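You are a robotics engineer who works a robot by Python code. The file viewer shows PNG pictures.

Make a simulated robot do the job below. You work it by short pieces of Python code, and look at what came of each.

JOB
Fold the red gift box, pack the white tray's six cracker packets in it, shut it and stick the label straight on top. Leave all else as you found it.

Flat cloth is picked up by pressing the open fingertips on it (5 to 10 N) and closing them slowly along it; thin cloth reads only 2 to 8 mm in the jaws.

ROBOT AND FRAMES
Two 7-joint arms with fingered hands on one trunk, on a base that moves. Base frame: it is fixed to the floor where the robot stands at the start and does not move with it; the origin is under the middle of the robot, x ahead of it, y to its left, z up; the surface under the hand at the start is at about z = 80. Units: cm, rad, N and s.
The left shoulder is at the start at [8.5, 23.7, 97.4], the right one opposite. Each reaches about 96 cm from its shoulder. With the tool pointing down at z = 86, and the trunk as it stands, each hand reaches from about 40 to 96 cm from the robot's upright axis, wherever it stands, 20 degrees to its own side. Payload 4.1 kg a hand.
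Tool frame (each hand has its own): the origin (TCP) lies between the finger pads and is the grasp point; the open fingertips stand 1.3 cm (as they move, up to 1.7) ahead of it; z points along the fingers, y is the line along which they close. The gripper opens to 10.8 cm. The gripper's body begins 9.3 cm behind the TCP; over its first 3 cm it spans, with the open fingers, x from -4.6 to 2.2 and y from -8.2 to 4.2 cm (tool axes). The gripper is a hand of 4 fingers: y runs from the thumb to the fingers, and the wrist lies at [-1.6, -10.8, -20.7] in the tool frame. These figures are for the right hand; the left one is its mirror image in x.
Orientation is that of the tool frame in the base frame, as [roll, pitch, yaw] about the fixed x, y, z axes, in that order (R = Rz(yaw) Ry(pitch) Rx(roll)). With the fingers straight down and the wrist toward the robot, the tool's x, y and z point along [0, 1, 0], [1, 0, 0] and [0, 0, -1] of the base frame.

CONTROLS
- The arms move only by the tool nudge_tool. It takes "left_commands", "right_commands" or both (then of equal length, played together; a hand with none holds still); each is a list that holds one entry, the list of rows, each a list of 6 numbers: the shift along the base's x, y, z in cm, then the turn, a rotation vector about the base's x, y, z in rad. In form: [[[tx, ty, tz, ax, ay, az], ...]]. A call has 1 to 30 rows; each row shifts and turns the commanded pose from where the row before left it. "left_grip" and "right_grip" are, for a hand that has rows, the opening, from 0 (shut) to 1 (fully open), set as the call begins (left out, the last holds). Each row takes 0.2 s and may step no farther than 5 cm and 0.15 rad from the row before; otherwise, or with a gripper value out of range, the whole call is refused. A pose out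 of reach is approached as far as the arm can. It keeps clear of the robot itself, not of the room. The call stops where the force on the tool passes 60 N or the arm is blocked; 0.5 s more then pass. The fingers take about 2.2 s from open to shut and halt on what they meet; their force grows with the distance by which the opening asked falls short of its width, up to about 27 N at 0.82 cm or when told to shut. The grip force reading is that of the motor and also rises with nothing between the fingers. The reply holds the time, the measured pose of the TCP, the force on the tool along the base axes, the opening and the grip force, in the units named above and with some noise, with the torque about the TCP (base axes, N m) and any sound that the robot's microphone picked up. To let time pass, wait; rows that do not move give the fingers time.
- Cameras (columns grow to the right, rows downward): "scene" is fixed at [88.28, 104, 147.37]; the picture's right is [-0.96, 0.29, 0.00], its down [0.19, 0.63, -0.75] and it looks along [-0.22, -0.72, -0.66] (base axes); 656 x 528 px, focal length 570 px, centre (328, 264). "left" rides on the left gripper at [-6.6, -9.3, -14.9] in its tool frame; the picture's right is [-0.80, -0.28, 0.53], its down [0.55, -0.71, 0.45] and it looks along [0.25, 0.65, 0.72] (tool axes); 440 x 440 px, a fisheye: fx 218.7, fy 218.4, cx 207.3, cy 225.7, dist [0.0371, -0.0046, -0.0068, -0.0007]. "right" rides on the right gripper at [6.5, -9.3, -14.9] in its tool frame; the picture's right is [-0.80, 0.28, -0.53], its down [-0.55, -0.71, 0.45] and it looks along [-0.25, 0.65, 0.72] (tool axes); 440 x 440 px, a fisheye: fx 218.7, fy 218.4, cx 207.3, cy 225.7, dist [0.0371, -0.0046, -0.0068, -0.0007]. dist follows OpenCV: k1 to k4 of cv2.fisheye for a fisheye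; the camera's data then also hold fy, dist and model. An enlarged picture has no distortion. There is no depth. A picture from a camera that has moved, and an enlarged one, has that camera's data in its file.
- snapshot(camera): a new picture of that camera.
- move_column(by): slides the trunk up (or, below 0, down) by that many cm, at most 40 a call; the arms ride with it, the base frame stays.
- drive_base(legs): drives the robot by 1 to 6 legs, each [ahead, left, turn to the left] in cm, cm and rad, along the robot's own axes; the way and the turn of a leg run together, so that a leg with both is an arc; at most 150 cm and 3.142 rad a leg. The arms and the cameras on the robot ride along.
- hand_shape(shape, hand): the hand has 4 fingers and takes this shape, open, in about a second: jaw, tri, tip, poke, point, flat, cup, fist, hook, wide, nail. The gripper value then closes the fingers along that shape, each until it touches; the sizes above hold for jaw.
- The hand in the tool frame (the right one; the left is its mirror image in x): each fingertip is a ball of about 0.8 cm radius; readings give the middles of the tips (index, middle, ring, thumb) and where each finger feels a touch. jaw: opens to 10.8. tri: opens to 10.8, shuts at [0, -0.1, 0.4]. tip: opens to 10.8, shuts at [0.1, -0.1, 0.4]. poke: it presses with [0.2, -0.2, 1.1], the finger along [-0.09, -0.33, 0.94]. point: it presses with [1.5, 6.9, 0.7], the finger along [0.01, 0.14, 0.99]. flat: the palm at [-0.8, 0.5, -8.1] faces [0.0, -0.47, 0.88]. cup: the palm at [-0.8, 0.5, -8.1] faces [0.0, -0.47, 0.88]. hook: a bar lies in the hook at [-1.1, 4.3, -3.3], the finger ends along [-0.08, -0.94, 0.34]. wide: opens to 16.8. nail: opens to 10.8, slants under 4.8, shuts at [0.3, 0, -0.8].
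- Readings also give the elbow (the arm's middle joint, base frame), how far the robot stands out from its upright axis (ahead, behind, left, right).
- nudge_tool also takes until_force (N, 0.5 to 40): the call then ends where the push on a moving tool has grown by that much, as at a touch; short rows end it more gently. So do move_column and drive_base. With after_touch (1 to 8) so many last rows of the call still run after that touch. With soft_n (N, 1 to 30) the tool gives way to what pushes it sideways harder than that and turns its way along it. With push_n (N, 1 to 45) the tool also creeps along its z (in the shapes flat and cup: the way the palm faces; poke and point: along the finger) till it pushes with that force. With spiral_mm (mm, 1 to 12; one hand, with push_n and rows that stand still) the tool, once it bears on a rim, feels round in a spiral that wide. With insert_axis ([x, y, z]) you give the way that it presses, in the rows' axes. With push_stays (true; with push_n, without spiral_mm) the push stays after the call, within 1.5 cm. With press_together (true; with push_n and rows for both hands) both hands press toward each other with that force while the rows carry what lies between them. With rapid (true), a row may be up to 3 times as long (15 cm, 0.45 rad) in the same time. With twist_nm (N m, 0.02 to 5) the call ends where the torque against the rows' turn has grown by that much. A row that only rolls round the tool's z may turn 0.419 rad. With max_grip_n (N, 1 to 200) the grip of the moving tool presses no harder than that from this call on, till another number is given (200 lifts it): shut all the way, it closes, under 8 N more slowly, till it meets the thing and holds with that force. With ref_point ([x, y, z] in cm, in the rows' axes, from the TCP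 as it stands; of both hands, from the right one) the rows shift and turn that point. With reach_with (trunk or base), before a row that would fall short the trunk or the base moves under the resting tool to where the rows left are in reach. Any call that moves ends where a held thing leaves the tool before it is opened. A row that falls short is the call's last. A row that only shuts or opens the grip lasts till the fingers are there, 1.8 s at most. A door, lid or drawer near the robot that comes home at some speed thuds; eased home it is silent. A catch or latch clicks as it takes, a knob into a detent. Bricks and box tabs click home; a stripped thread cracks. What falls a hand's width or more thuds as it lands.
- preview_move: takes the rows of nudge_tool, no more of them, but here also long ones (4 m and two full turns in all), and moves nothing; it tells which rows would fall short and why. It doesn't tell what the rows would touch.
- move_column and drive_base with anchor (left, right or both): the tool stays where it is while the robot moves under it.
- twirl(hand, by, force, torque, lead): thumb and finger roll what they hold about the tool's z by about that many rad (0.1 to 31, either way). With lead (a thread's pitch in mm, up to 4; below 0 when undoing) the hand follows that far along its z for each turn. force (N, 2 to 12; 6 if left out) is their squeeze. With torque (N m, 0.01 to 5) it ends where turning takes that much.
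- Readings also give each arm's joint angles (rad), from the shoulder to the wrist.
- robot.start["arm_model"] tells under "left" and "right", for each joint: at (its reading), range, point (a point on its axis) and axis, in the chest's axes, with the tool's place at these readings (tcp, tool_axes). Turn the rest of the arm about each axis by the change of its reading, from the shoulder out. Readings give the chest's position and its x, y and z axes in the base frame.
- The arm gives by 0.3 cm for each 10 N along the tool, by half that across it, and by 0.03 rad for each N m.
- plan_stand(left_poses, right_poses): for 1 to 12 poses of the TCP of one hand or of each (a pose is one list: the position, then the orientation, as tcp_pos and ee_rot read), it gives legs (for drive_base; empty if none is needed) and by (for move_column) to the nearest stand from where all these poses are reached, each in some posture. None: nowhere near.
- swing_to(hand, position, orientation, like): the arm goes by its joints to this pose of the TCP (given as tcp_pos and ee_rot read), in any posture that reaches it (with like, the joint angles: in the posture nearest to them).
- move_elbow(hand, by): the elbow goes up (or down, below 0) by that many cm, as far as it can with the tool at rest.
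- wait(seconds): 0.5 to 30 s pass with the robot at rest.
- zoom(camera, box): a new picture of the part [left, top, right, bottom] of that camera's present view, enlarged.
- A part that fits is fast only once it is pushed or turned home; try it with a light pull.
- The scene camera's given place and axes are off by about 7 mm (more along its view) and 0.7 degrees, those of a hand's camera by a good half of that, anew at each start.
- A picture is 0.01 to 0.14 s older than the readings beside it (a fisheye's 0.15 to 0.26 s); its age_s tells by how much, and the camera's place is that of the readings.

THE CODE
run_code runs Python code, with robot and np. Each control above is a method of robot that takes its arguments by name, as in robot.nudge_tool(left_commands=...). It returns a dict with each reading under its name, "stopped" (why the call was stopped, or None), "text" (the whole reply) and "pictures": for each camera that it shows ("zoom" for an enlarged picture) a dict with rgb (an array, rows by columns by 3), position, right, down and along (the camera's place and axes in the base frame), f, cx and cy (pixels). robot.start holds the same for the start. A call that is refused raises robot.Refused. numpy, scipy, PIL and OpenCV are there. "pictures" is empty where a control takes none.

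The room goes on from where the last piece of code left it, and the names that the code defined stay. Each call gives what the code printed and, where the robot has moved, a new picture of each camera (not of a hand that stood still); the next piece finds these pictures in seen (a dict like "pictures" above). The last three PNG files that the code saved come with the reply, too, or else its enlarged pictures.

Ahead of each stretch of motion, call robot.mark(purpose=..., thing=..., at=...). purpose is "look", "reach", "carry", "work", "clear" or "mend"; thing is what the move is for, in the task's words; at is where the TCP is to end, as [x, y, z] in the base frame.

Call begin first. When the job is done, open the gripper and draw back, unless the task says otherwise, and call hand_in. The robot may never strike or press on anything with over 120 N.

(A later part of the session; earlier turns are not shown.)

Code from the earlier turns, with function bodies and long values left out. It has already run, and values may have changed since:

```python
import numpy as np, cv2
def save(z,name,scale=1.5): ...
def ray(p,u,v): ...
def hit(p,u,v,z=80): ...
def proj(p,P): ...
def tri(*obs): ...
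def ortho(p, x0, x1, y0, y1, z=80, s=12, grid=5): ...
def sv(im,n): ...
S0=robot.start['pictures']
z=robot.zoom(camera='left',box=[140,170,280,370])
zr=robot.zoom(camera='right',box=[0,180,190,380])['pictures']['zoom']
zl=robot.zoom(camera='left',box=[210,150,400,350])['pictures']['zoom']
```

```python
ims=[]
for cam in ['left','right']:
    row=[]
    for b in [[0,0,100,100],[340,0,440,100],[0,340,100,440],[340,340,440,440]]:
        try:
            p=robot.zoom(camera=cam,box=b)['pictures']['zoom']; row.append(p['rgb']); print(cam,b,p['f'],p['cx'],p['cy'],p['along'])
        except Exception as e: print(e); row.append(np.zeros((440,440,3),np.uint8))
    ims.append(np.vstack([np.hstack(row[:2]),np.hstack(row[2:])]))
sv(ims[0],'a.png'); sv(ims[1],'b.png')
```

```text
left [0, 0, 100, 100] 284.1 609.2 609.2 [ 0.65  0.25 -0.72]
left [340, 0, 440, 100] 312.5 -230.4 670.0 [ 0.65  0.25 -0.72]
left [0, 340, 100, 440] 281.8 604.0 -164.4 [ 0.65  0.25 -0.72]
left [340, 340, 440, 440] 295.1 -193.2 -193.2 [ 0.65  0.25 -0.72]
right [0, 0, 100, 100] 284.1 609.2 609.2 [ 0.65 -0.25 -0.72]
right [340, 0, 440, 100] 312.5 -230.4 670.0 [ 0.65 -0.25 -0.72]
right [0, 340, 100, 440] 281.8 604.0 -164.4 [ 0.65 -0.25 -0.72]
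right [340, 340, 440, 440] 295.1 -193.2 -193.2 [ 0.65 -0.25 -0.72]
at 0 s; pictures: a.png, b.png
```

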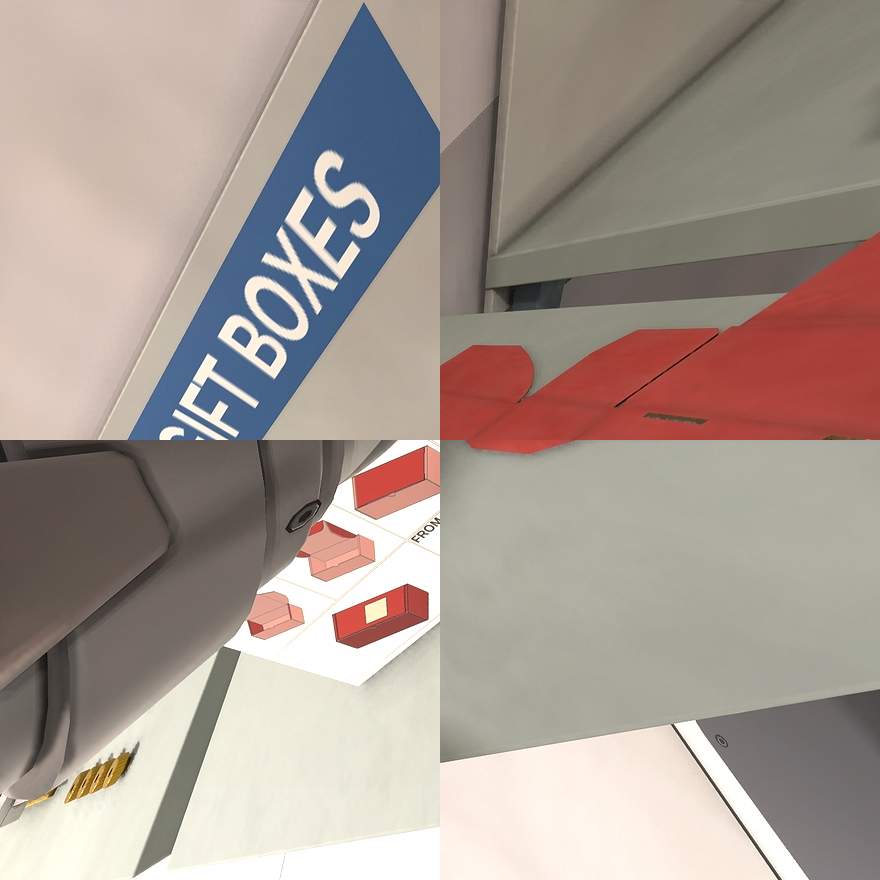

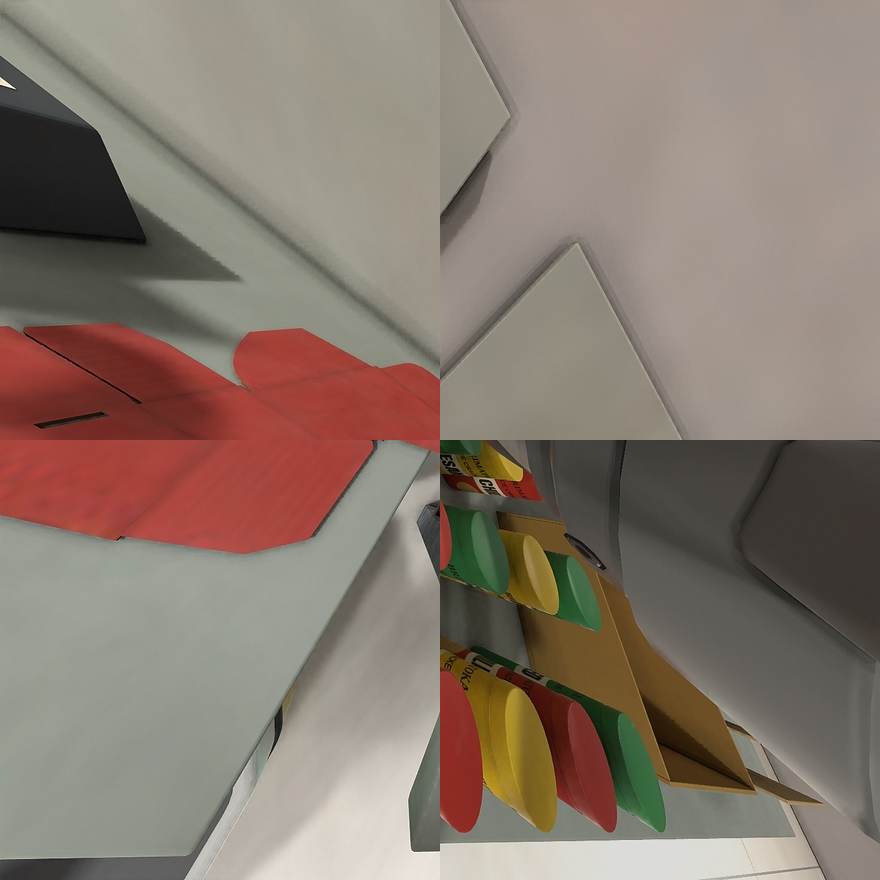

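```python
from scipy.spatial.transform import Rotation as Rot, Slerp
D=np.deg2rad
R0=np.array([[0,1,0],[1,0,0],[0,0,-1.]])
def Rx(a): return Rot.from_euler('x',a,degrees=True).as_matrix()
def Ry(a): return Rot.from_euler('y',a,degrees=True).as_matrix()
def Rz(a): return Rot.from_euler('z',a,degrees=True).as_matrix()
def ori(yaw=0,tilt=0,lean=0):
    # tilt: fingers point more along the hand's own 'ahead'; lean: fingers point more to the hand's left
    return Rz(yaw)@Ry(-tilt)@Rx(lean)@R0
st=dict(robot.start); LOG=[]
def upd(r):
    global st
    st.update({k:v for k,v in r.items() if k!='pictures'}); return r
def pose(h): return np.array(st[h+'_tcp_pos'],float),Rot.from_euler('xyz',st[h+'_ee_rot']).as_matrix()
def eul(R): return Rot.from_matrix(R).as_euler('xyz')
def tips(h):
    p,R=pose(h); return p+np.array(st[h+'_fingertips'])@R.T
def path(h,wps,step=3.5,rs=0.12,n=None,start=None):
    p,R=start if start is not None else pose(h)
    P=[p];Q=[R]
    for w in wps:
        if isinstance(w,tuple): P.append(np.array(w[0],float)); Q.append(w[1] if w[1] is not None else Q[-1])
        else: P.append(np.array(w,float)); Q.append(Q[-1])
    c=[0]
    for i in range(1,len(P)):
        c.append(c[-1]+max(np.linalg.norm(P[i]-P[i-1])/step,Rot.from_matrix(Q[i]@Q[i-1].T).magnitude()/rs,1e-4))
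    if n is None: n=max(1,int(np.ceil(c[-1]-1e-6)))
    t=np.linspace(0,c[-1],n+1); t[-1]=c[-1]
    P=np.array(P); pp=np.stack([np.interp(t,c,P[:,k]) for k in range(3)],-1)
    qq=Slerp(c,Rot.from_matrix(np.array(Q)))(t)
    return [list(map(float,np.r_[pp[i+1]-pp[i],(qq[i+1]*qq[i].inv()).as_rotvec()])) for i in range(n)]
def cmds(L=None,R=None,step=3.5,rs=0.12,hold=0):
    kw={}
    n=max(len(path(h,w,step,rs)) for h,w in (('left',L),('right',R)) if w is not None)
    for h,w in (('left',L),('right',R)):
        if w is not None: kw[h+'_commands']=[path(h,w,step,rs,n)+[[0.]*6]*hold]
    return kw
def rep(r,hs=('left','right')):
    print('t',r['time'],'stopped:',r['stopped'])
    for h in hs:
        print(' ',h,'p',r[h+'_tcp_pos'],'rot',r[h+'_ee_rot'],'F',r[h+'_ft_force'],'T',r[h+'_wrist_torque'],'open',r[h+'_opening'],'ff',r[h+'_finger_force'])
    for l in r['text'].split('\n'):
        if not any(l.startswith(s) for s in ('time','left_tcp','right_tcp','left_ee','right_ee','left_ft','right_ft','left_wrist','right_wrist','left_open','right_open','left_finger_f','right_finger_f','left_fingertips','right_fingertips','left_shape','right_shape','left_joint','right_joint','left_elbow','right_elbow','trunk travel','robot x','stands out','chest')): print('  |',l)
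def go(L=None,R=None,lg=None,rg=None,step=3.5,rs=0.12,hold=0,quiet=False,**k):
    kw=cmds(L,R,step,rs,hold)
    if lg is not None: kw['left_grip']=lg
    if rg is not None: kw['right_grip']=rg
    r=upd(robot.nudge_tool(**kw,**k)); LOG.append(r)
    if not quiet: rep(r,[h for h,w in (('left',L),('right',R)) if w is not None])
    return r
def pv(L=None,R=None,step=5,rs=0.15):
    r=robot.preview_move(**cmds(L,R,step,rs)); print(r['text']); return r
def mark(purpose,thing,at): robot.mark(purpose=purpose,thing=thing,at=[float(round(a,1)) for a in at])
def planehit(p,u,v,P0,n):
    o,d=ray(p,u,v); n=np.array(n,float); return o+d*((np.array(P0)-o)@n)/(d@n)
sc=S0['scene']
A=np.array([47.3,38.3,80]);Bc=hit(sc,643,463);e=(Bc-A)/np.linalg.norm(Bc-A)
print(Bc,planehit(sc,378,160,A,e),planehit(sc,634,378,Bc,e),hit(sc,349,305))
zz=robot.zoom(camera='left',box=[0,340,100,440])['pictures']['zoom']
print('packets',hit(zz,100,340),hit(zz,38,360),hit(zz,5,372),'table end',hit(zz,170,428),hit(zz,133,436))
pv(L=[([57,14,90],ori(-25,0)),([57,14,81.5],ori(-25,0))],R=[([48,-8,94],ori(15,15)),([42.5,-1,82],ori(15,20))])
```

```text
[38.42 79.34 80.  ] [ 61.92  41.46 107.03] [ 54.44  82.81 108.02] [65.33 41.31 80.  ]
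packets [ 38.05 155.38  80.  ] [ 37.85 190.29  80.  ] [ 37.53 213.69  80.  ] table end [ 30.21 112.96  80.  ] [ 29.86 123.46  80.  ]
right hand would fall short: row 7 (row 7: joint 4 at its end (1 is at the shoulder); short by 2.3 cm and 0.017 rad; the last pose is in reach with the trunk moved by -5.0 cm; with reach_with the robot looks for a place from which the rows are in reach)
left fingertips at the last pose, as now bent (base frame): [[62.1, 10.6, 81.1], [63.0, 12.3, 81.1], [63.8, 13.9, 81.5], [51.7, 17.2, 81.3]]
right fingertips at the last pose, as now bent (base frame): [[47.8, 1.3, 83.8], [48.4, -0.5, 83.8], [48.7, -2.3, 84.2], [37.1, -3.2, 79.8]]
at 0 s; pictures: scene, 025_zoom.png
```

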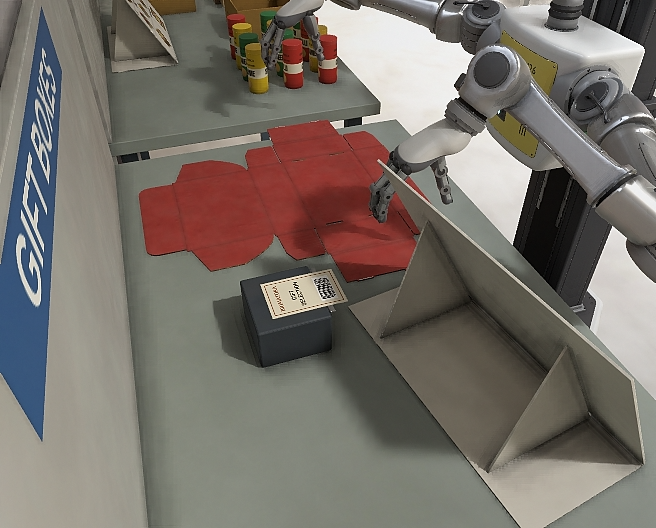

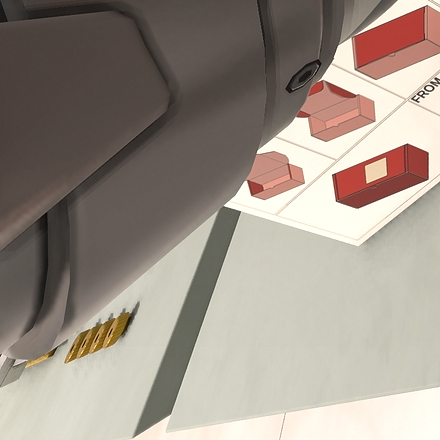

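```python
from scipy.optimize import least_squares
AM=robot.start['arm_model']
def fk(h,q,chest=None,full=False):
    m=AM[h]; R=np.eye(3); t=np.zeros(3); pts=[]
    for i in range(7):
        a=np.array(m['axis'][i]); a=a/np.linalg.norm(a); p=np.array(m['point'][i]); pts.append(R@p+t)
        Ri=Rot.from_rotvec(a*(q[i]-m['at'][i])).as_matrix()
        t=R@(p-Ri@p)+t; R=R@Ri
    C,CA=chest if chest is not None else (np.array(st['chest position']),np.array(st['chest axes']).T)
    P=C+CA@(R@np.array(m['tcp'])+t); Q=CA@R@np.array(m['tool_axes']).T
    if full: return P,Q,np.array([C+CA@p for p in pts])
    return P,Q
def ik(h,P,Q,q0=None,dchest=(0,0,0),w=0.02):
    chest=(np.array(st['chest position'])+np.array(dchest),np.array(st['chest axes']).T)
    q0=np.array(st[h+'_joint angles']) if q0 is None else np.array(q0)
    lo,hi=np.array(AM[h]['range']).T; lo=lo+0.05;hi=hi-0.05
    def f(q):
        p,r=fk(h,q,chest); return np.r_[p-P,20*Rot.from_matrix(r@Q.T).as_rotvec(),w*(q-q0)]
    s=least_squares(f,np.clip(q0,lo+1e-3,hi-1e-3),bounds=(lo,hi))
    return s.x,np.linalg.norm(s.fun[:6]),fk(h,s.x,chest,True)[2]
for h in ('left','right'):
    print(fk(h,st[h+'_joint angles'],full=True)[::2])
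tests=[('right',[43,-1,82],ori(15,20)),('right',[43,-1,82],ori(15,30)),('right',[82,-10,82],ori(90,20)),('right',[82,-5,84],ori(90,0)),('right',[57,-20,82],ori(90,20)),('right',[57,-6,86],ori(90,0)),('right',[66,-5,97],ori(90,0,-60)),
       ('left',[57,14,81.5],ori(-25,0)),('left',[57,20,86],ori(-90,0)),('left',[57,33,82],ori(-90,0))]
for dz in (0,8,15,22):
    print('dz',dz)
    for h,P,Q in tests:
        q,e,pts=ik(h,np.array(P),Q,dchest=(0,0,dz)); print('  ',h,P,'err %.2f'%e,q,'elbow',pts[3],'wrist',pts[5])
```

```text
(array([52.22, 33.37, 92.83]), array([[  7.09,  16.55,  96.88],
       [  8.59,  23.73,  97.45],
       [ 12.27,  34.59,  96.77],
       [ 23.49,  59.13,  96.72],
       [ 29.53,  51.36, 101.68],
       [ 41.33,  35.01, 113.5 ],
       [ 44.66,  35.01, 109.11]]))
(array([ 57.61, -21.73,  96.7 ]), array([[  7.09, -16.59,  96.88],
       [  9.21, -23.45,  98.48],
       [ 16.43, -32.32,  99.45],
       [ 35.26, -51.25, 103.43],
       [ 41.93, -44.82, 109.41],
       [ 46.72, -23.38, 117.37],
       [ 50.05, -23.37, 112.98]]))
dz 0
   right [43, -1, 82] err 1.01 [ 2.49  0.43 -2.01  2.46 -2.28  1.15 -0.55] elbow [ 32.78 -16.06 129.54] wrist [27.42 -5.81 98.28]
   right [43, -1, 82] err 2.38 [ 2.79 -0.04 -2.15  2.46 -2.33  1.15  0.02] elbow [ 21.61   1.49 127.39] wrist [24.93 -4.33 94.72]
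   right [82, -10, 82] err 1.80 [ 1.65  0.36 -2.18  0.11 -2.81 -1.48 -1.55] elbow [ 47.65 -22.7  100.44] wrist [ 80.85 -27.18  97.87]
   right [82, -5, 84] err 2.10 [ 1.78  0.2  -2.51  0.11 -2.81 -1.44 -1.39] elbow [ 46.84 -16.28 103.05] wrist [ 80.4  -16.18 104.55]
   right [57, -20, 82] err 0.00 [ 2.11  1.12 -2.4   1.66 -2.81 -0.91 -1.9 ] elbow [ 34.06 -44.59 119.48] wrist [ 58.62 -37.25  97.76]
   right [57, -6, 86] err 0.00 [ 2.4   0.68 -2.45  1.69 -2.81 -0.7  -1.54] elbow [ 34.88 -27.06 128.16] wrist [ 58.62 -16.82 106.71]
   right [66, -5, 97] err 0.00 [ 2.24  1.05 -1.98  1.94 -2.25  0.3  -2.95] elbow [ 32.97 -40.66 124.26] wrist [ 48.88 -15.82 108.75]
   left [57, 14, 81.5] err 0.00 [ 0.91  0.9  -0.67  2.34  0.96 -1.6   0.91] elbow [36.18 48.19 86.49] wrist [ 47.87  20.04 102.2 ]
   left [57, 20, 86] err 0.00 [ 0.9   0.84 -0.23  1.95  1.76 -1.76 -0.42] elbow [36.74 47.24 85.87] wrist [ 58.63  30.82 106.71]
   left [57, 33, 82] err 0.00 [ 0.71  0.95 -0.06  1.83  1.8  -1.85 -0.71] elbow [30.89 52.02 84.12] wrist [ 58.63  43.82 102.71]
dz 8
   right [43, -1, 82] err 0.27 [ 2.52 -0.05 -2.22  2.46 -2.51  1.23  0.03] elbow [ 30.36   0.08 130.31] wrist [26.85 -6.66 97.75]
   right [43, -1, 82] err 0.27 [ 2.59 -0.35 -2.26  2.46 -2.46  1.42  0.33] elbow [ 24.99   8.29 123.93] wrist [24.38 -7.32 94.4 ]
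   right [82, -10, 82] err 2.15 [ 1.55  0.33 -2.18  0.11 -2.81 -1.41 -1.64] elbow [ 47.58 -22.67 104.18] wrist [ 80.34 -27.06  98.13]
   right [82, -5, 84] err 1.99 [ 1.69  0.17 -2.52  0.12 -2.81 -1.35 -1.45] elbow [ 47.05 -16.36 106.91] wrist [ 80.58 -16.2  104.68]
   right [57, -20, 82] err 0.00 [ 1.91  1.08 -2.33  1.63 -2.81 -0.84 -2.02] elbow [ 37.08 -44.99 122.35] wrist [ 58.62 -37.25  97.76]
   right [57, -6, 86] err 0.00 [ 2.25  0.65 -2.42  1.72 -2.81 -0.56 -1.63] elbow [ 38.85 -27.32 131.77] wrist [ 58.62 -16.82 106.71]
   right [66, -5, 97] err 0.00 [ 1.89  1.07 -1.7   2.01 -2.47  0.48 -2.95] elbow [ 37.54 -43.68 123.32] wrist [ 48.88 -15.82 108.75]
   left [57, 14, 81.5] err 0.00 [ 0.76  0.87 -0.76  2.31  0.76 -1.49  0.87] elbow [33.4  48.28 89.4 ] wrist [ 47.87  20.04 102.2 ]
   left [57, 20, 86] err 0.00 [ 0.77  0.84 -0.32  1.98  1.67 -1.64 -0.52] elbow [33.95 48.3  90.31] wrist [ 58.63  30.82 106.71]
   left [57, 33, 82] err 0.00 [ 0.6   0.95 -0.15  1.83  1.72 -1.73 -0.82] elbow [28.21 52.49 89.21] wrist [ 58.63  43.82 102.71]
dz 15
   right [43, -1, 82] err 0.00 [ 1.48  0.53 -1.68  2.46 -2.81  1.78 -1.13] elbow [ 47.05 -29.93 111.64] wrist [26.76 -7.03 97.76]
   right [43, -1, 82] err 0.00 [ 1.78  0.2  -2.06  2.44 -2.81  1.92 -0.58] elbow [ 46.52 -15.02 118.7 ] wrist [24.37 -7.66 94.52]
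   right [82, -10, 82] err 2.90 [ 1.47  0.3  -2.18  0.11 -2.81 -1.33 -1.72] elbow [ 47.16 -22.6  107.54] wrist [ 79.25 -26.86  98.53]
   right [82, -5, 84] err 2.35 [ 1.6   0.15 -2.52  0.12 -2.81 -1.26 -1.51] elbow [ 46.89 -16.45 110.29] wrist [ 80.04 -16.25 104.81]
   right [57, -20, 82] err 0.00 [ 1.74  1.03 -2.26  1.56 -2.81 -0.8  -2.11] elbow [ 39.33 -44.95 124.16] wrist [ 58.62 -37.25  97.76]
   right [57, -6, 86] err 0.00 [ 2.1   0.62 -2.38  1.7  -2.81 -0.47 -1.71] elbow [ 42.09 -27.45 133.96] wrist [ 58.62 -16.82 106.71]
   right [66, -5, 97] err 0.00 [ 1.64  1.03 -1.57  2.04 -2.65  0.56 -2.95] elbow [ 39.83 -44.76 123.02] wrist [ 48.88 -15.82 108.76]
   left [57, 14, 81.5] err 0.00 [ 0.65  0.83 -0.83  2.24  0.61 -1.39  0.83] elbow [30.74 47.91 92.43] wrist [ 47.87  20.04 102.2 ]
   left [57, 20, 86] err 0.00 [ 0.68  0.84 -0.41  1.96  1.58 -1.53 -0.61] elbow [31.79 48.7  94.74] wrist [ 58.63  30.82 106.71]
   left [57, 33, 82] err 0.00 [ 0.52  0.93 -0.23  1.79  1.65 -1.62 -0.93] elbow [26.45 52.38 94.09] wrist [ 58.63  43.82 102.71]
dz 22
   right [43, -1, 82] err 0.00 [ 1.7   0.22 -2.11  2.31 -2.81  1.68 -0.62] elbow [ 47.09 -16.73 122.69] wrist [26.76 -7.02 97.76]
   right [43, -1, 82] err 6.09 [-0.12  0.35 -0.38  2.31 -2.81  0.91 -2.95] elbow [  5.15 -35.99  82.45] wrist [ 28.43 -15.29  95.05]
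   right [82, -10, 82] err 4.06 [ 1.38  0.27 -2.17  0.11 -2.81 -1.24 -1.8 ] elbow [ 46.44 -22.46 111.04] wrist [ 77.61 -26.52  99.18]
   right [82, -5, 84] err 3.14 [ 1.51  0.12 -2.52  0.13 -2.81 -1.15 -1.58] elbow [ 46.38 -16.49 113.65] wrist [ 78.86 -16.27 105.06]
   right [57, -20, 82] err 0.00 [ 1.57  0.96 -2.2   1.46 -2.81 -0.79 -2.19] elbow [ 41.04 -44.43 125.47] wrist [ 58.62 -37.25  97.75]
   right [57, -6, 86] err 0.00 [ 1.95  0.58 -2.35  1.64 -2.81 -0.4  -1.79] elbow [ 44.75 -27.47 135.4 ] wrist [ 58.62 -16.82 106.71]
   right [66, -5, 97] err 0.07 [ 1.44  0.97 -1.5   2.02 -2.81  0.6  -2.95] elbow [ 40.87 -45.04 123.31] wrist [ 48.92 -15.81 108.84]
   left [57, 14, 81.5] err 0.00 [ 0.54  0.78 -0.89  2.14  0.47 -1.26  0.79] elbow [28.1  47.08 95.96] wrist [ 47.87  20.04 102.2 ]
   left [57, 20, 86] err 0.00 [ 0.61  0.82 -0.5   1.91  1.51 -1.43 -0.71] elbow [30.05 48.54 99.46] wrist [ 58.63  30.82 106.71]
   left [57, 33, 82] err 0.00 [ 0.47  0.9  -0.32  1.72  1.59 -1.51 -1.04] elbow [25.35 51.73 99.11] wrist [ 58.63  43.82 102.71]
at 0 s; pictures: none, as the robot has not moved
```

```python
qm=np.array([0.65,0.9,-0.6,2.2,0.9,-1.5,0.8])
tests=[([43,-1,82],ori(15,20)),([43,-1,82],ori(15,30)),([43,-1,82],ori(30,25)),([72,-10,82],ori(90,20)),([72,-5,84],ori(90,0)),([82,-10,82],ori(60,20)),([47,-20,82],ori(90,20)),([47,-6,86],ori(90,0)),([56,-5,97],ori(90,0,-60)),([56,-5,87],ori(90,45))]
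for dz in (12,18):
    print('dz',dz)
    for P,Q in tests:
        q,e,pts=ik('right',np.array(P),Q,q0=qm,dchest=(0,0,dz)); print('  ',P,'err %.2f'%e,q,'elbow',pts[3],'wrist',pts[5])
q1,e,pts=ik('right',np.array([48,-10,104]),ori(15,15),q0=qm,dchest=(0,0,15)); print(q1,e)
q0=np.array(st['right_joint angles']); ch=(np.array(st['chest position'])+[0,0,15],np.array(st['chest axes']).T)
for t in np.linspace(0,1,9):
    P,Q,pts=fk('right',q0+(q1-q0)*t,ch,True); print(P,Q[:,2],pts[5],pts[3])
```

```text
dz 12
   [43, -1, 82] err 0.00 [ 0.26  0.17 -1.05  2.46 -0.46 -1.75  0.71] elbow [ 18.77 -27.37  72.34] wrist [26.75 -7.02 97.75]
   [43, -1, 82] err 0.00 [ 0.38  0.4  -1.28  2.45 -0.61 -1.64  1.04] elbow [ 22.84 -35.1   75.45] wrist [24.36 -7.66 94.52]
   [43, -1, 82] err 1.52 [-0.2  -0.35 -0.71  2.46 -0.31 -1.41 -0.25] elbow [ 3.06 -8.78 73.8 ] wrist [28.26 -9.96 96.01]
   [72, -10, 82] err 0.00 [ 0.91  0.44 -0.27  1.24  1.56 -1.51 -1.  ] elbow [ 40.64 -34.24  90.93] wrist [ 73.62 -27.25  97.76]
   [72, -5, 84] err 0.00 [ 1.08  0.42 -0.56  1.28  1.41 -1.52 -0.76] elbow [ 44.04 -31.09  96.08] wrist [ 73.62 -15.82 104.71]
   [82, -10, 82] err 0.00 [ 0.97  0.46 -0.44  1.17  1.35 -1.05 -0.64] elbow [ 41.77 -34.    92.82] wrist [ 74.78 -25.74  97.76]
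   [47, -20, 82] err 0.00 [ 0.27  0.73 -0.03  2.2   1.73 -1.51 -0.7 ] elbow [ 20.07 -48.87  82.5 ] wrist [ 48.62 -37.25  97.76]
   [47, -6, 86] err 0.00 [ 0.78  0.74 -0.62  2.33  1.41 -1.45 -0.11] elbow [ 35.34 -44.57  91.33] wrist [ 48.61 -16.82 106.71]
   [56, -5, 97] err 0.00 [ 0.51 -0.35 -0.17  2.46  0.16 -1.88 -1.47] elbow [25.53 -8.65 78.44] wrist [ 38.88 -15.82 108.76]
   [56, -5, 87] err 0.00 [ 0.47  0.37 -0.07  1.92  1.72 -1.36 -0.77] elbow [ 28.09 -35.92  78.61] wrist [ 57.62 -27.29  93.99]
dz 18
   [43, -1, 82] err 0.00 [ 0.36  0.42 -1.26  2.38 -0.45 -1.62  1.08] elbow [ 22.3  -36.03  81.54] wrist [26.75 -7.02 97.75]
   [43, -1, 82] err 0.00 [ 0.25  0.45 -1.27  2.32 -0.69 -1.42  1.11] elbow [ 17.98 -37.27  80.44] wrist [24.36 -7.66 94.52]
   [43, -1, 82] err 0.00 [ 0.21  0.5  -1.12  2.41 -0.36 -1.24  0.83] elbow [ 16.78 -39.59  81.08] wrist [ 27.73 -11.67  96.19]
   [72, -10, 82] err 0.00 [ 0.87  0.4  -0.29  1.15  1.54 -1.46 -1.12] elbow [ 39.85 -33.28  95.19] wrist [ 73.62 -27.25  97.76]
   [72, -5, 84] err 0.00 [ 1.03  0.4  -0.6   1.23  1.38 -1.44 -0.83] elbow [ 43.03 -30.69  99.61] wrist [ 73.62 -15.82 104.71]
   [82, -10, 82] err 0.00 [ 0.93  0.41 -0.44  1.06  1.36 -0.99 -0.76] elbow [ 41.1  -32.62  96.87] wrist [ 74.78 -25.74  97.76]
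   [47, -20, 82] err 0.00 [ 0.21  0.72 -0.11  2.13  1.67 -1.44 -0.83] elbow [ 17.87 -48.6   87.34] wrist [ 48.62 -37.25  97.76]
   [47, -6, 86] err 0.00 [ 0.7   0.74 -0.72  2.29  1.3  -1.36 -0.19] elbow [ 33.09 -45.18  95.03] wrist [ 48.61 -16.82 106.71]
   [56, -5, 97] err 0.00 [ 0.79  0.87 -1.08  2.45  0.15 -1.05 -0.15] elbow [ 33.63 -47.86  99.06] wrist [ 38.87 -15.82 108.75]
   [56, -5, 87] err 0.00 [ 0.41  0.34 -0.1   1.84  1.71 -1.37 -0.92] elbow [ 25.97 -35.1   83.02] wrist [ 57.62 -27.29  93.99]
[ 1.1   0.73 -0.61  2.46  1.   -1.96  1.24] 6.119271172900147
[ 57.61 -21.73 111.7 ] [ 0.  0. -1.] [ 46.72 -23.38 132.37] [ 35.26 -51.25 118.43]
[ 50.88  -5.88 116.05] [-0.19  0.64 -0.75] [ 44.19 -21.68 131.98] [ 36.56 -50.21 116.84]
[ 42.81   2.2  127.35] [-0.43  0.9  -0.05] [ 42.32 -20.76 131.91] [ 37.74 -49.11 115.17]
[ 41.21   1.81 139.69] [-0.26  0.7   0.66] [ 41.3  -20.26 131.86] [ 38.79 -47.96 113.43]
[ 47.67  -2.21 145.54] [0.34 0.36 0.87] [ 41.06 -19.79 131.56] [ 39.7  -46.74 111.64]
[ 56.75  -4.94 141.36] [0.89 0.18 0.43] [ 41.35 -19.04 130.76] [ 40.47 -45.48 109.8 ]
[ 61.6   -5.36 129.57] [ 0.94  0.17 -0.29] [ 41.77 -17.81 129.36] [ 41.1  -44.16 107.94]
[ 59.42  -5.79 115.73] [ 0.55  0.15 -0.82] [ 41.89 -16.09 127.35] [ 41.58 -42.79 106.05]
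[ 52.36  -8.86 104.84] [ 0.06  0.02 -1.  ] [ 41.3  -14.01 124.83] [ 41.91 -41.38 104.16]
at 0 s; pictures: none, as the robot has not moved
```

```python
mark('reach','front wall of the red gift box',[44,-2,92])
r=upd(robot.move_column(by=18,anchor='left')); rep(r)
Pt=np.array([44,-2,92.]);Qt=ori(15,22)
q1,e,pts=ik('right',Pt,Qt,q0=[0.6,0.75,-1.15,2.4,0.0,-1.6,1.1]); print(q1,e,pts[3])
try:
    r=upd(robot.swing_to(hand='right',position=Pt.tolist(),orientation=eul(Qt).tolist(),like=q1.tolist())); rep(r)
except robot.Refused as ex: print('refused',ex)
print(st['right_joint angles'],st['right_elbow'],st['left_joint angles'],st['left_elbow'],st['chest position'])
```

```text
t 3.4 stopped: None
  left p [52.34, 33.41, 92.58] rot [-3.14, 0.001, 1.572] F [-0.8, -0.3, 0.1] T [-0.01, 0.02, 0.02] open 10.74 ff 0.0
  right p [57.69, -21.67, 114.41] rot [-3.141, 0.0, 1.572] F [-0.2, 0.3, -0.3] T [0.0, 0.0, 0.02] open 10.78 ff 0.1
[-0.04 -0.35 -0.78  2.46 -0.6  -1.59  0.01] 0.14123880652193455 [ 7.96 -8.65 79.85]
t 5.9 stopped: None
  left p [52.5, 33.57, 92.51] rot [-3.14, 0.001, 1.572] F [0.1, -0.1, 0.7] T [0.01, -0.01, 0.04] open 10.74 ff 0.0
  right p [44.18, -1.81, 91.85] rot [2.76, 0.0, 1.832] F [0.7, -0.5, 0.1] T [0.0, 0.0, 0.03] open 10.78 ff 0.1
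[1.958, 0.466, -1.89, 2.515, -2.587, 1.62, -0.716] [44.89, -22.17, 131.89] [0.36, 1.239, -0.391, 2.45, 0.792, -1.456, 1.054] [18.83, 58.96, 104.07] [0.36, 0.32, 115.0]
at 6 s; pictures: scene, right
```

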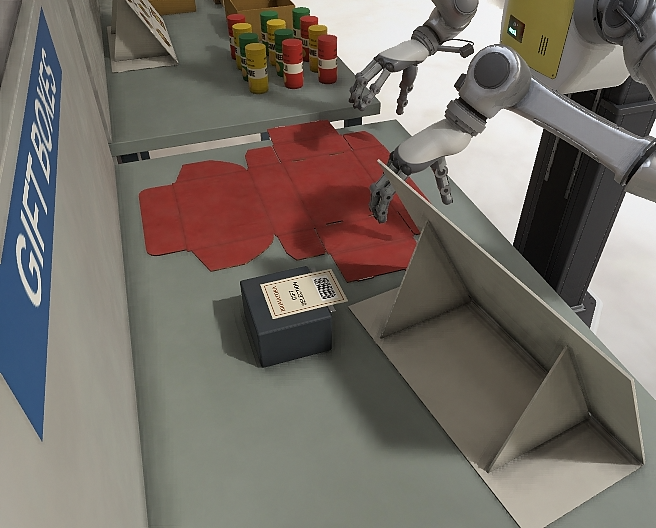

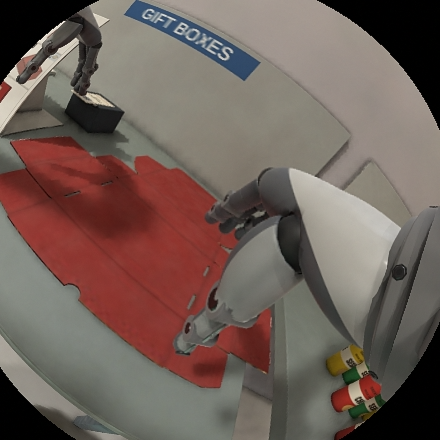

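```python
PIC=[dict(S0),dict(seen)]
zr2=robot.zoom(camera='right',box=[20,130,260,400])['pictures']['zoom']
sv(ortho(seen['right'],28,78,-25,40,s=14),'a.png')
mark('reach','floor of the red gift box',[57,14,81.5])
go(L=[([55,22,90],ori(-15,0)),([57,14,85],ori(-25,0))],lg=0.0,step=2.5)
r=go(L=[[57,14,80.5]],step=0.6,until_force=4)
print(st['left_fingertips'],tips('left'))
```

```text
t 8.9 stopped: None
  left p [56.87, 13.8, 85.12] rot [3.138, 0.001, 1.134] F [0.4, -0.2, -0.3] T [0.02, 0.01, 0.0] open 2.82 ff 0.1
  | left joints allow a turn about the tool's z of: [4.014, -0.873]
t 11.2 stopped: stopped in row 8 (left hand): the force on the tool changed by as much as was asked; the commanded pose now lies on the row's line, as far along as the tool got
  left p [56.98, 14.04, 81.76] rot [3.138, 0.001, 1.134] F [0.5, 0.4, 0.5] T [0.03, -0.05, 0.01] open 0.0 ff 27.1
  | left joints allow a turn about the tool's z of: [4.014, -0.873]
  | stopped in row 8 (left hand): the force on the tool changed by as much as was asked; the commanded pose now lies on the row's line, as far along as the tool got
[[-0.89, 0.54, 0.5], [0.92, -0.41, -0.08], [2.68, 0.4, 0.04], [-0.33, 0.07, 0.04]] [[57.09 13.   81.26]
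 [57.   15.05 81.84]
 [58.48 16.3  81.72]
 [56.9  13.71 81.72]]
at 11 s; pictures: scene, left, a.png
```

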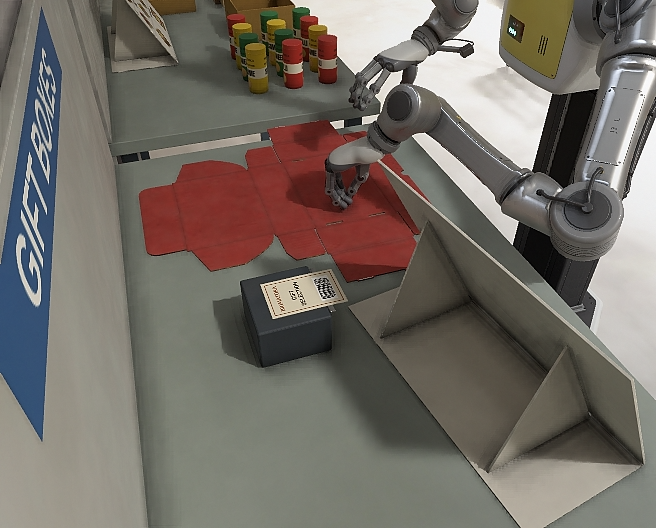

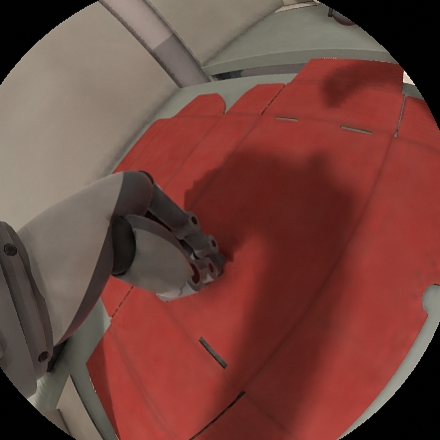

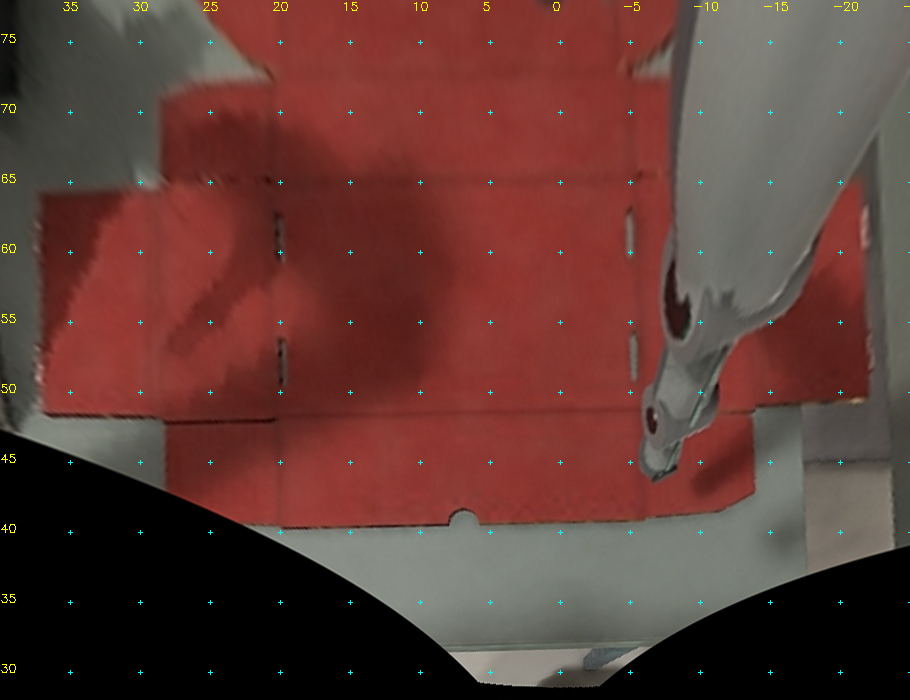

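```python
PIC.append(dict(seen))
mark('work','floor of the red gift box',[57,14,81.5])
r=upd(robot.nudge_tool(left_commands=[[[0]*6]*3],push_n=8,push_stays=True)); rep(r,['left']); print(tips('left'))
mark('reach','front wall of the red gift box',[42,0,82])
r=upd(robot.hand_shape(shape='nail',hand='right')); rep(r); print(st['right_fingertips'])
pv(R=[([42,0,86],ori(8,22)),([42,0,82],ori(8,22)),([45,0,84],ori(8,22)),([50,0,88],ori(8,22)),([56,0,86],ori(8,22))])
```

```text
t 12.3 stopped: None
  left p [56.83, 13.9, 81.64] rot [3.132, 0.0, 1.132] F [-2.1, 0.4, 8.3] T [-0.05, -0.04, 0.0] open 0.0 ff 26.9
  | left_mean force: [-0.43, 0.67, 6.37]
  | left_still pressing with: 8
  | right_mean force: [0.07, 0.09, 0.13]
  | left joints allow a turn about the tool's z of: [4.014, -0.873]
[[56.95 12.86 81.15]
 [56.85 14.91 81.72]
 [58.33 16.16 81.6 ]
 [56.75 13.57 81.6 ]]
t 13.3 stopped: None
  left p [56.89, 14.06, 81.56] rot [3.133, -0.001, 1.134] F [0.7, 1.1, 7.5] T [-0.02, -0.03, -0.02] open 0.0 ff 27.5
  right p [44.15, -1.86, 91.88] rot [2.76, 0.0, 1.832] F [-0.4, -0.2, -0.7] T [-0.01, 0.03, 0.0] open 10.39 ff 0.0
  | left_still pressing with: 8
[[0.11, 5.7, 0.51], [-1.02, -0.29, -4.58], [-2.71, -0.69, -5.67], [-0.7, -6.04, 0.19]]
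every row is in reach
right fingertips at the last pose, as now bent (base frame): [[61.3, 0.7, 87.8], [54.0, -1.4, 90.3], [53.5, -3.2, 91.1], [50.4, -1.6, 83.6]]
at 13 s; pictures: scene, right
```

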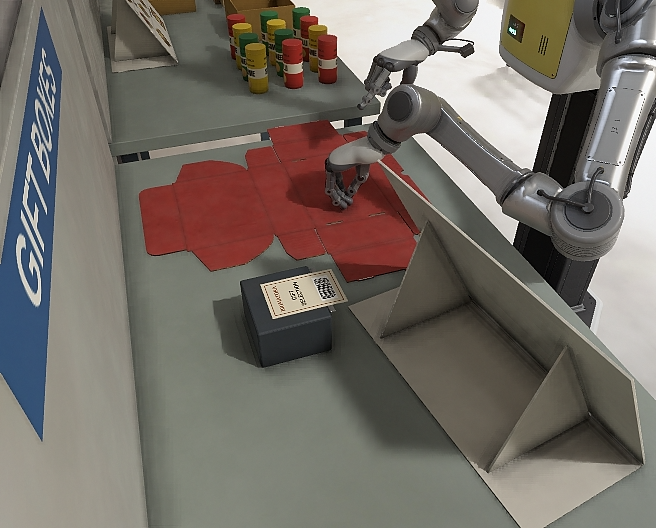

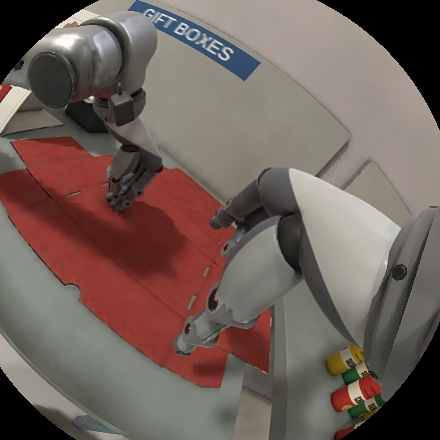

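```python
PIC.append(dict(seen))
r=go(R=[([41.5,0,83.5],ori(5,22))],rg=0.40,step=1.3)
print(st['right_fingertips'],tips('right'),st['right_joint angles'],st['right_elbow'])
z=robot.zoom(camera='right',box=[150,200,270,320]); save(z,'a.png',2)
z=robot.zoom(camera='scene',box=[370,110,470,190]); save(z,'b.png',1.4)
```

```text
t 16.0 stopped: None
  right p [41.4, -0.07, 83.69] rot [2.759, 0.002, 1.657] F [-0.1, 0.5, 0.5] T [-0.02, -0.03, 0.03] open 4.36 ff 0.0
  | left_still pressing with: 8
  | right joints allow a turn about the tool's z of: [5.411, -0.524]
[[0.06, 2.89, -0.81], [-1.0, -0.42, -5.2], [-2.64, -0.82, -6.0], [-0.12, -3.0, -0.87]] [[43.76  0.2  85.52]
 [39.16 -1.26 88.36]
 [38.64 -2.95 88.96]
 [38.31 -0.46 83.38]] [1.817, 0.133, -1.974, 2.335, -2.51, 1.834, -0.469] [45.54, -12.09, 122.24]
at 16 s; pictures: scene, right, a.png, b.png
```

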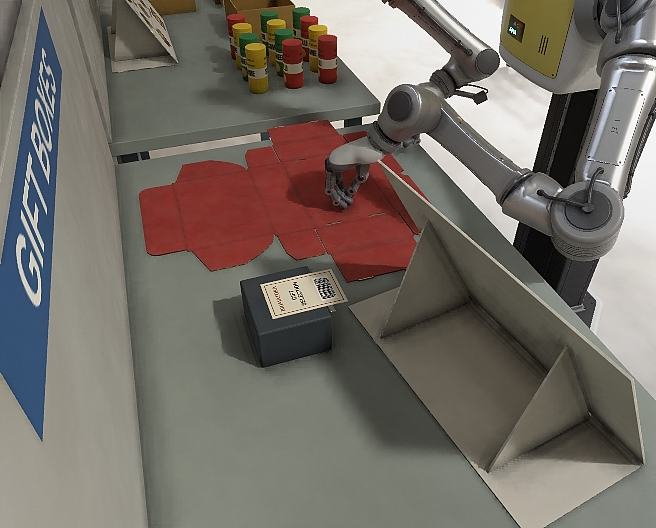

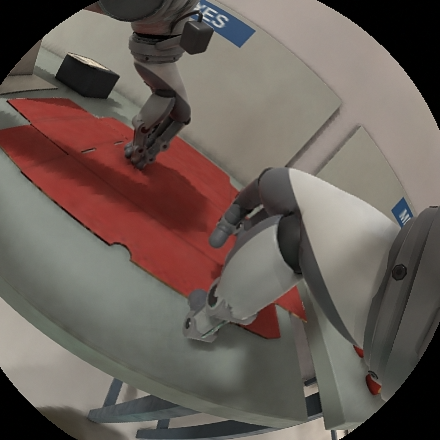

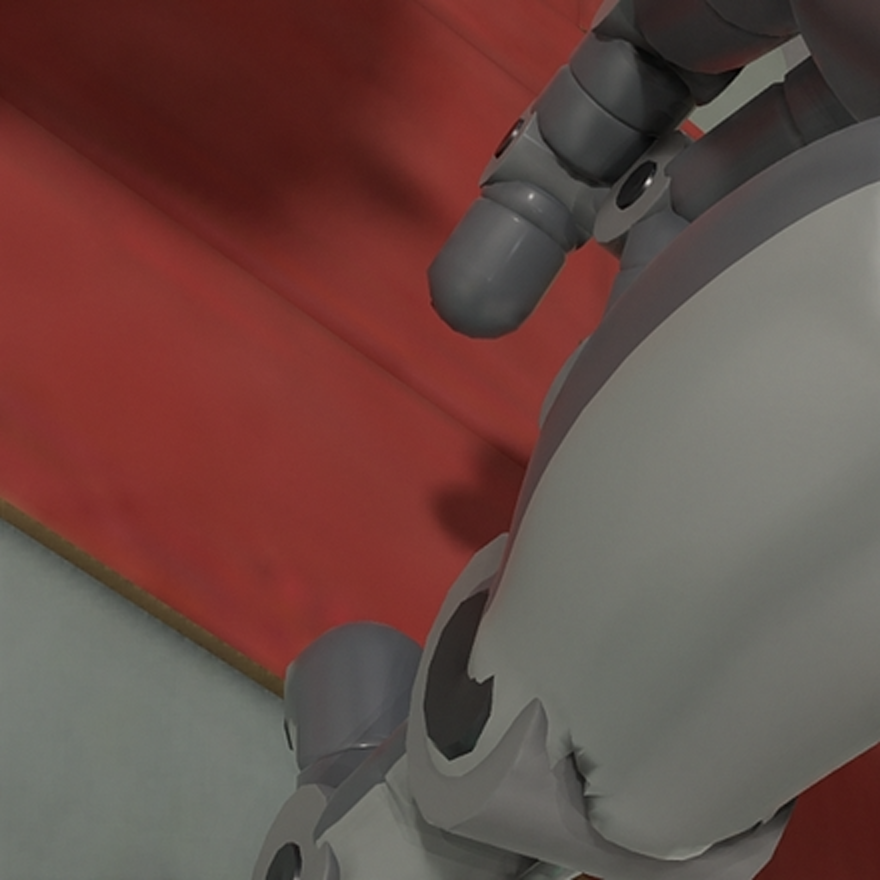

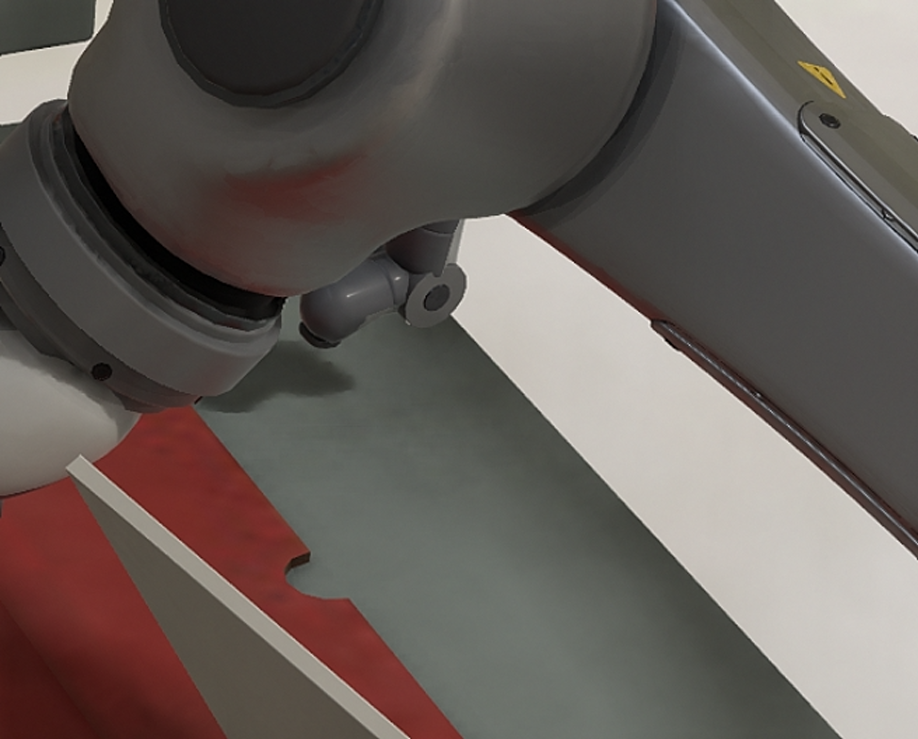

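```python
PIC.append(dict(seen))
mark('reach','front wall of the red gift box',[43.5,0,81.3])
p,Q=pose('right')
r=go(R=[p+[0.8,0,-3.2]],step=0.4,until_force=2.0); print(tips('right'))
p,Q=pose('right')
r=go(R=[p+[2.6,0,-0.05]],step=0.3,until_force=4.0); print(tips('right'))
z=robot.zoom(camera='right',box=[160,260,240,340]); save(z,'a.png',2)
z=robot.zoom(camera='scene',box=[380,125,450,180]); save(z,'b.png',1.4)
```

```text
t 18.2 stopped: stopped in row 9 (right hand): the force on the tool changed by as much as was asked; the commanded pose now lies on the row's line, as far along as the tool got
  right p [41.9, -0.15, 81.09] rot [2.759, 0.002, 1.657] F [0.1, 0.3, 1.1] T [0.02, 0.07, 0.03] open 4.36 ff 0.1
  | left_still pressing with: 8
  | right_touch: [-, -, -, [0.21, -3.46, -0.26]]
  | right joints allow a turn about the tool's z of: [1.571, -0.524]
  | stopped in row 9 (right hand): the force on the tool changed by as much as was asked; the commanded pose now lies on the row's line, as far along as the tool got
[[44.26  0.12 82.92]
 [39.66 -1.34 85.76]
 [39.14 -3.03 86.36]
 [38.81 -0.54 80.78]]
t 20.3 stopped: stopped in row 8 (right hand): the force on the tool changed by as much as was asked; the commanded pose now lies on the row's line, as far along as the tool got
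  right p [43.51, -0.04, 81.08] rot [2.762, 0.001, 1.659] F [-1.9, 0.6, 2.5] T [0.03, 0.09, -0.01] open 4.3 ff 0.1
  | left_still pressing with: 8
  | right_touch: [-, -, -, [0.01, -3.34, -0.05]]
  | right joints allow a turn about the tool's z of: [1.396, -0.524]
  | stopped in row 8 (right hand): the force on the tool changed by as much as was asked; the commanded pose now lies on the row's line, as far along as the tool got
[[45.88  0.23 82.9 ]
 [41.29 -1.24 85.76]
 [40.77 -2.93 86.35]
 [40.39 -0.38 80.72]]
at 20 s; pictures: scene, right, a.png, b.png
```

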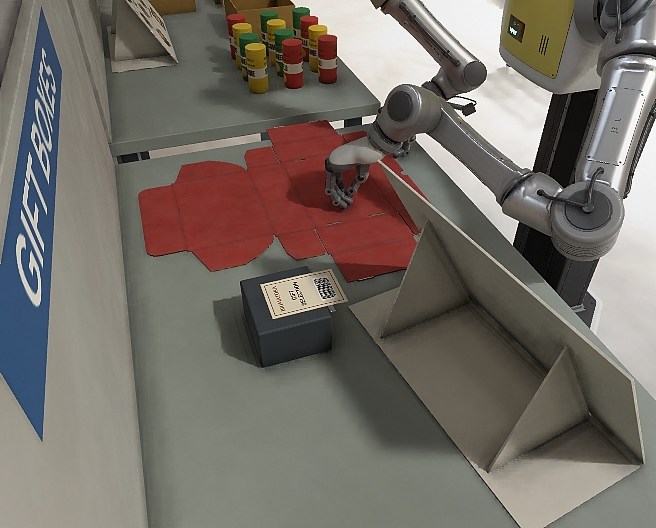

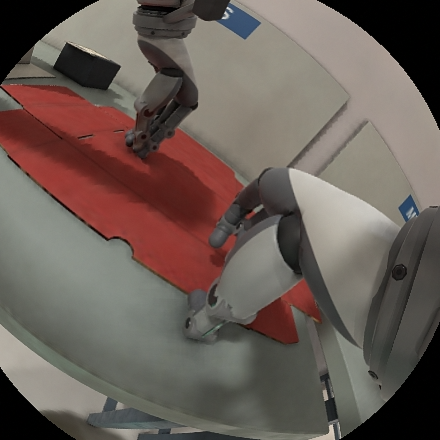

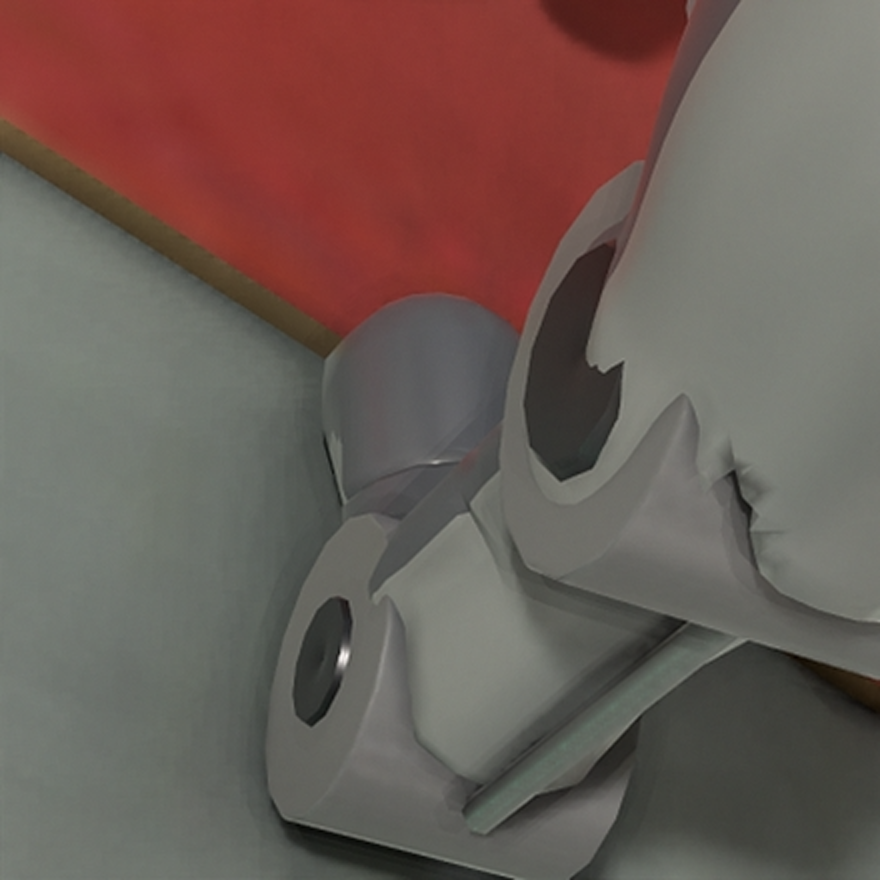

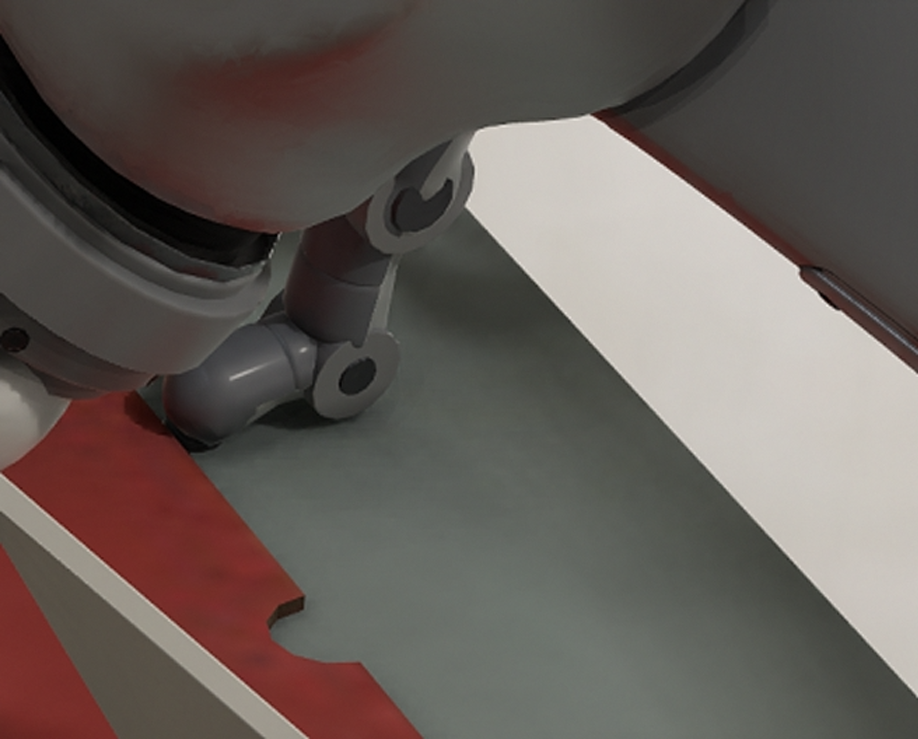

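```python
PIC.append(dict(seen))
mark('work','front wall of the red gift box',[44,0,83])
rows=[[0.06,0,0,0,0,0],[0.04,0,0.1,0,0,0],[0.03,0,0.2,0,0,0],[0.04,0,0.3,0,0,0],[0.05,0,0.35,0,0,0],[0.07,0,0.4,0,0,0],[0.1,0,0.4,0,0,0],[0]*6,[0]*6]
r=upd(robot.nudge_tool(right_commands=[rows])); rep(r); print(tips('right'))
z=robot.zoom(camera='right',box=[110,220,260,370]); save(z,'a.png',2)
z=robot.zoom(camera='scene',box=[380,125,450,180]); save(z,'b.png',1.4)
```

```text
t 22.6 stopped: None
  left p [56.91, 14.04, 81.57] rot [3.133, -0.001, 1.134] F [0.0, 0.4, 8.8] T [-0.1, -0.05, 0.04] open 0.0 ff 26.5
  right p [43.99, -0.24, 82.96] rot [2.758, 0.004, 1.657] F [-0.5, -0.6, 1.0] T [-0.03, -0.02, 0.04] open 4.35 ff 0.0
  | left_mean force: [0.61, 0.66, 8.4]
  | left_still pressing with: 8
  | right_mean force: [0.18, 0.12, -0.12]
  | right joints allow a turn about the tool's z of: [1.571, -0.524]
[[46.35  0.03 84.79]
 [41.75 -1.42 87.63]
 [41.22 -3.11 88.23]
 [40.88 -0.62 82.68]]
at 23 s; pictures: scene, right, a.png, b.png
```

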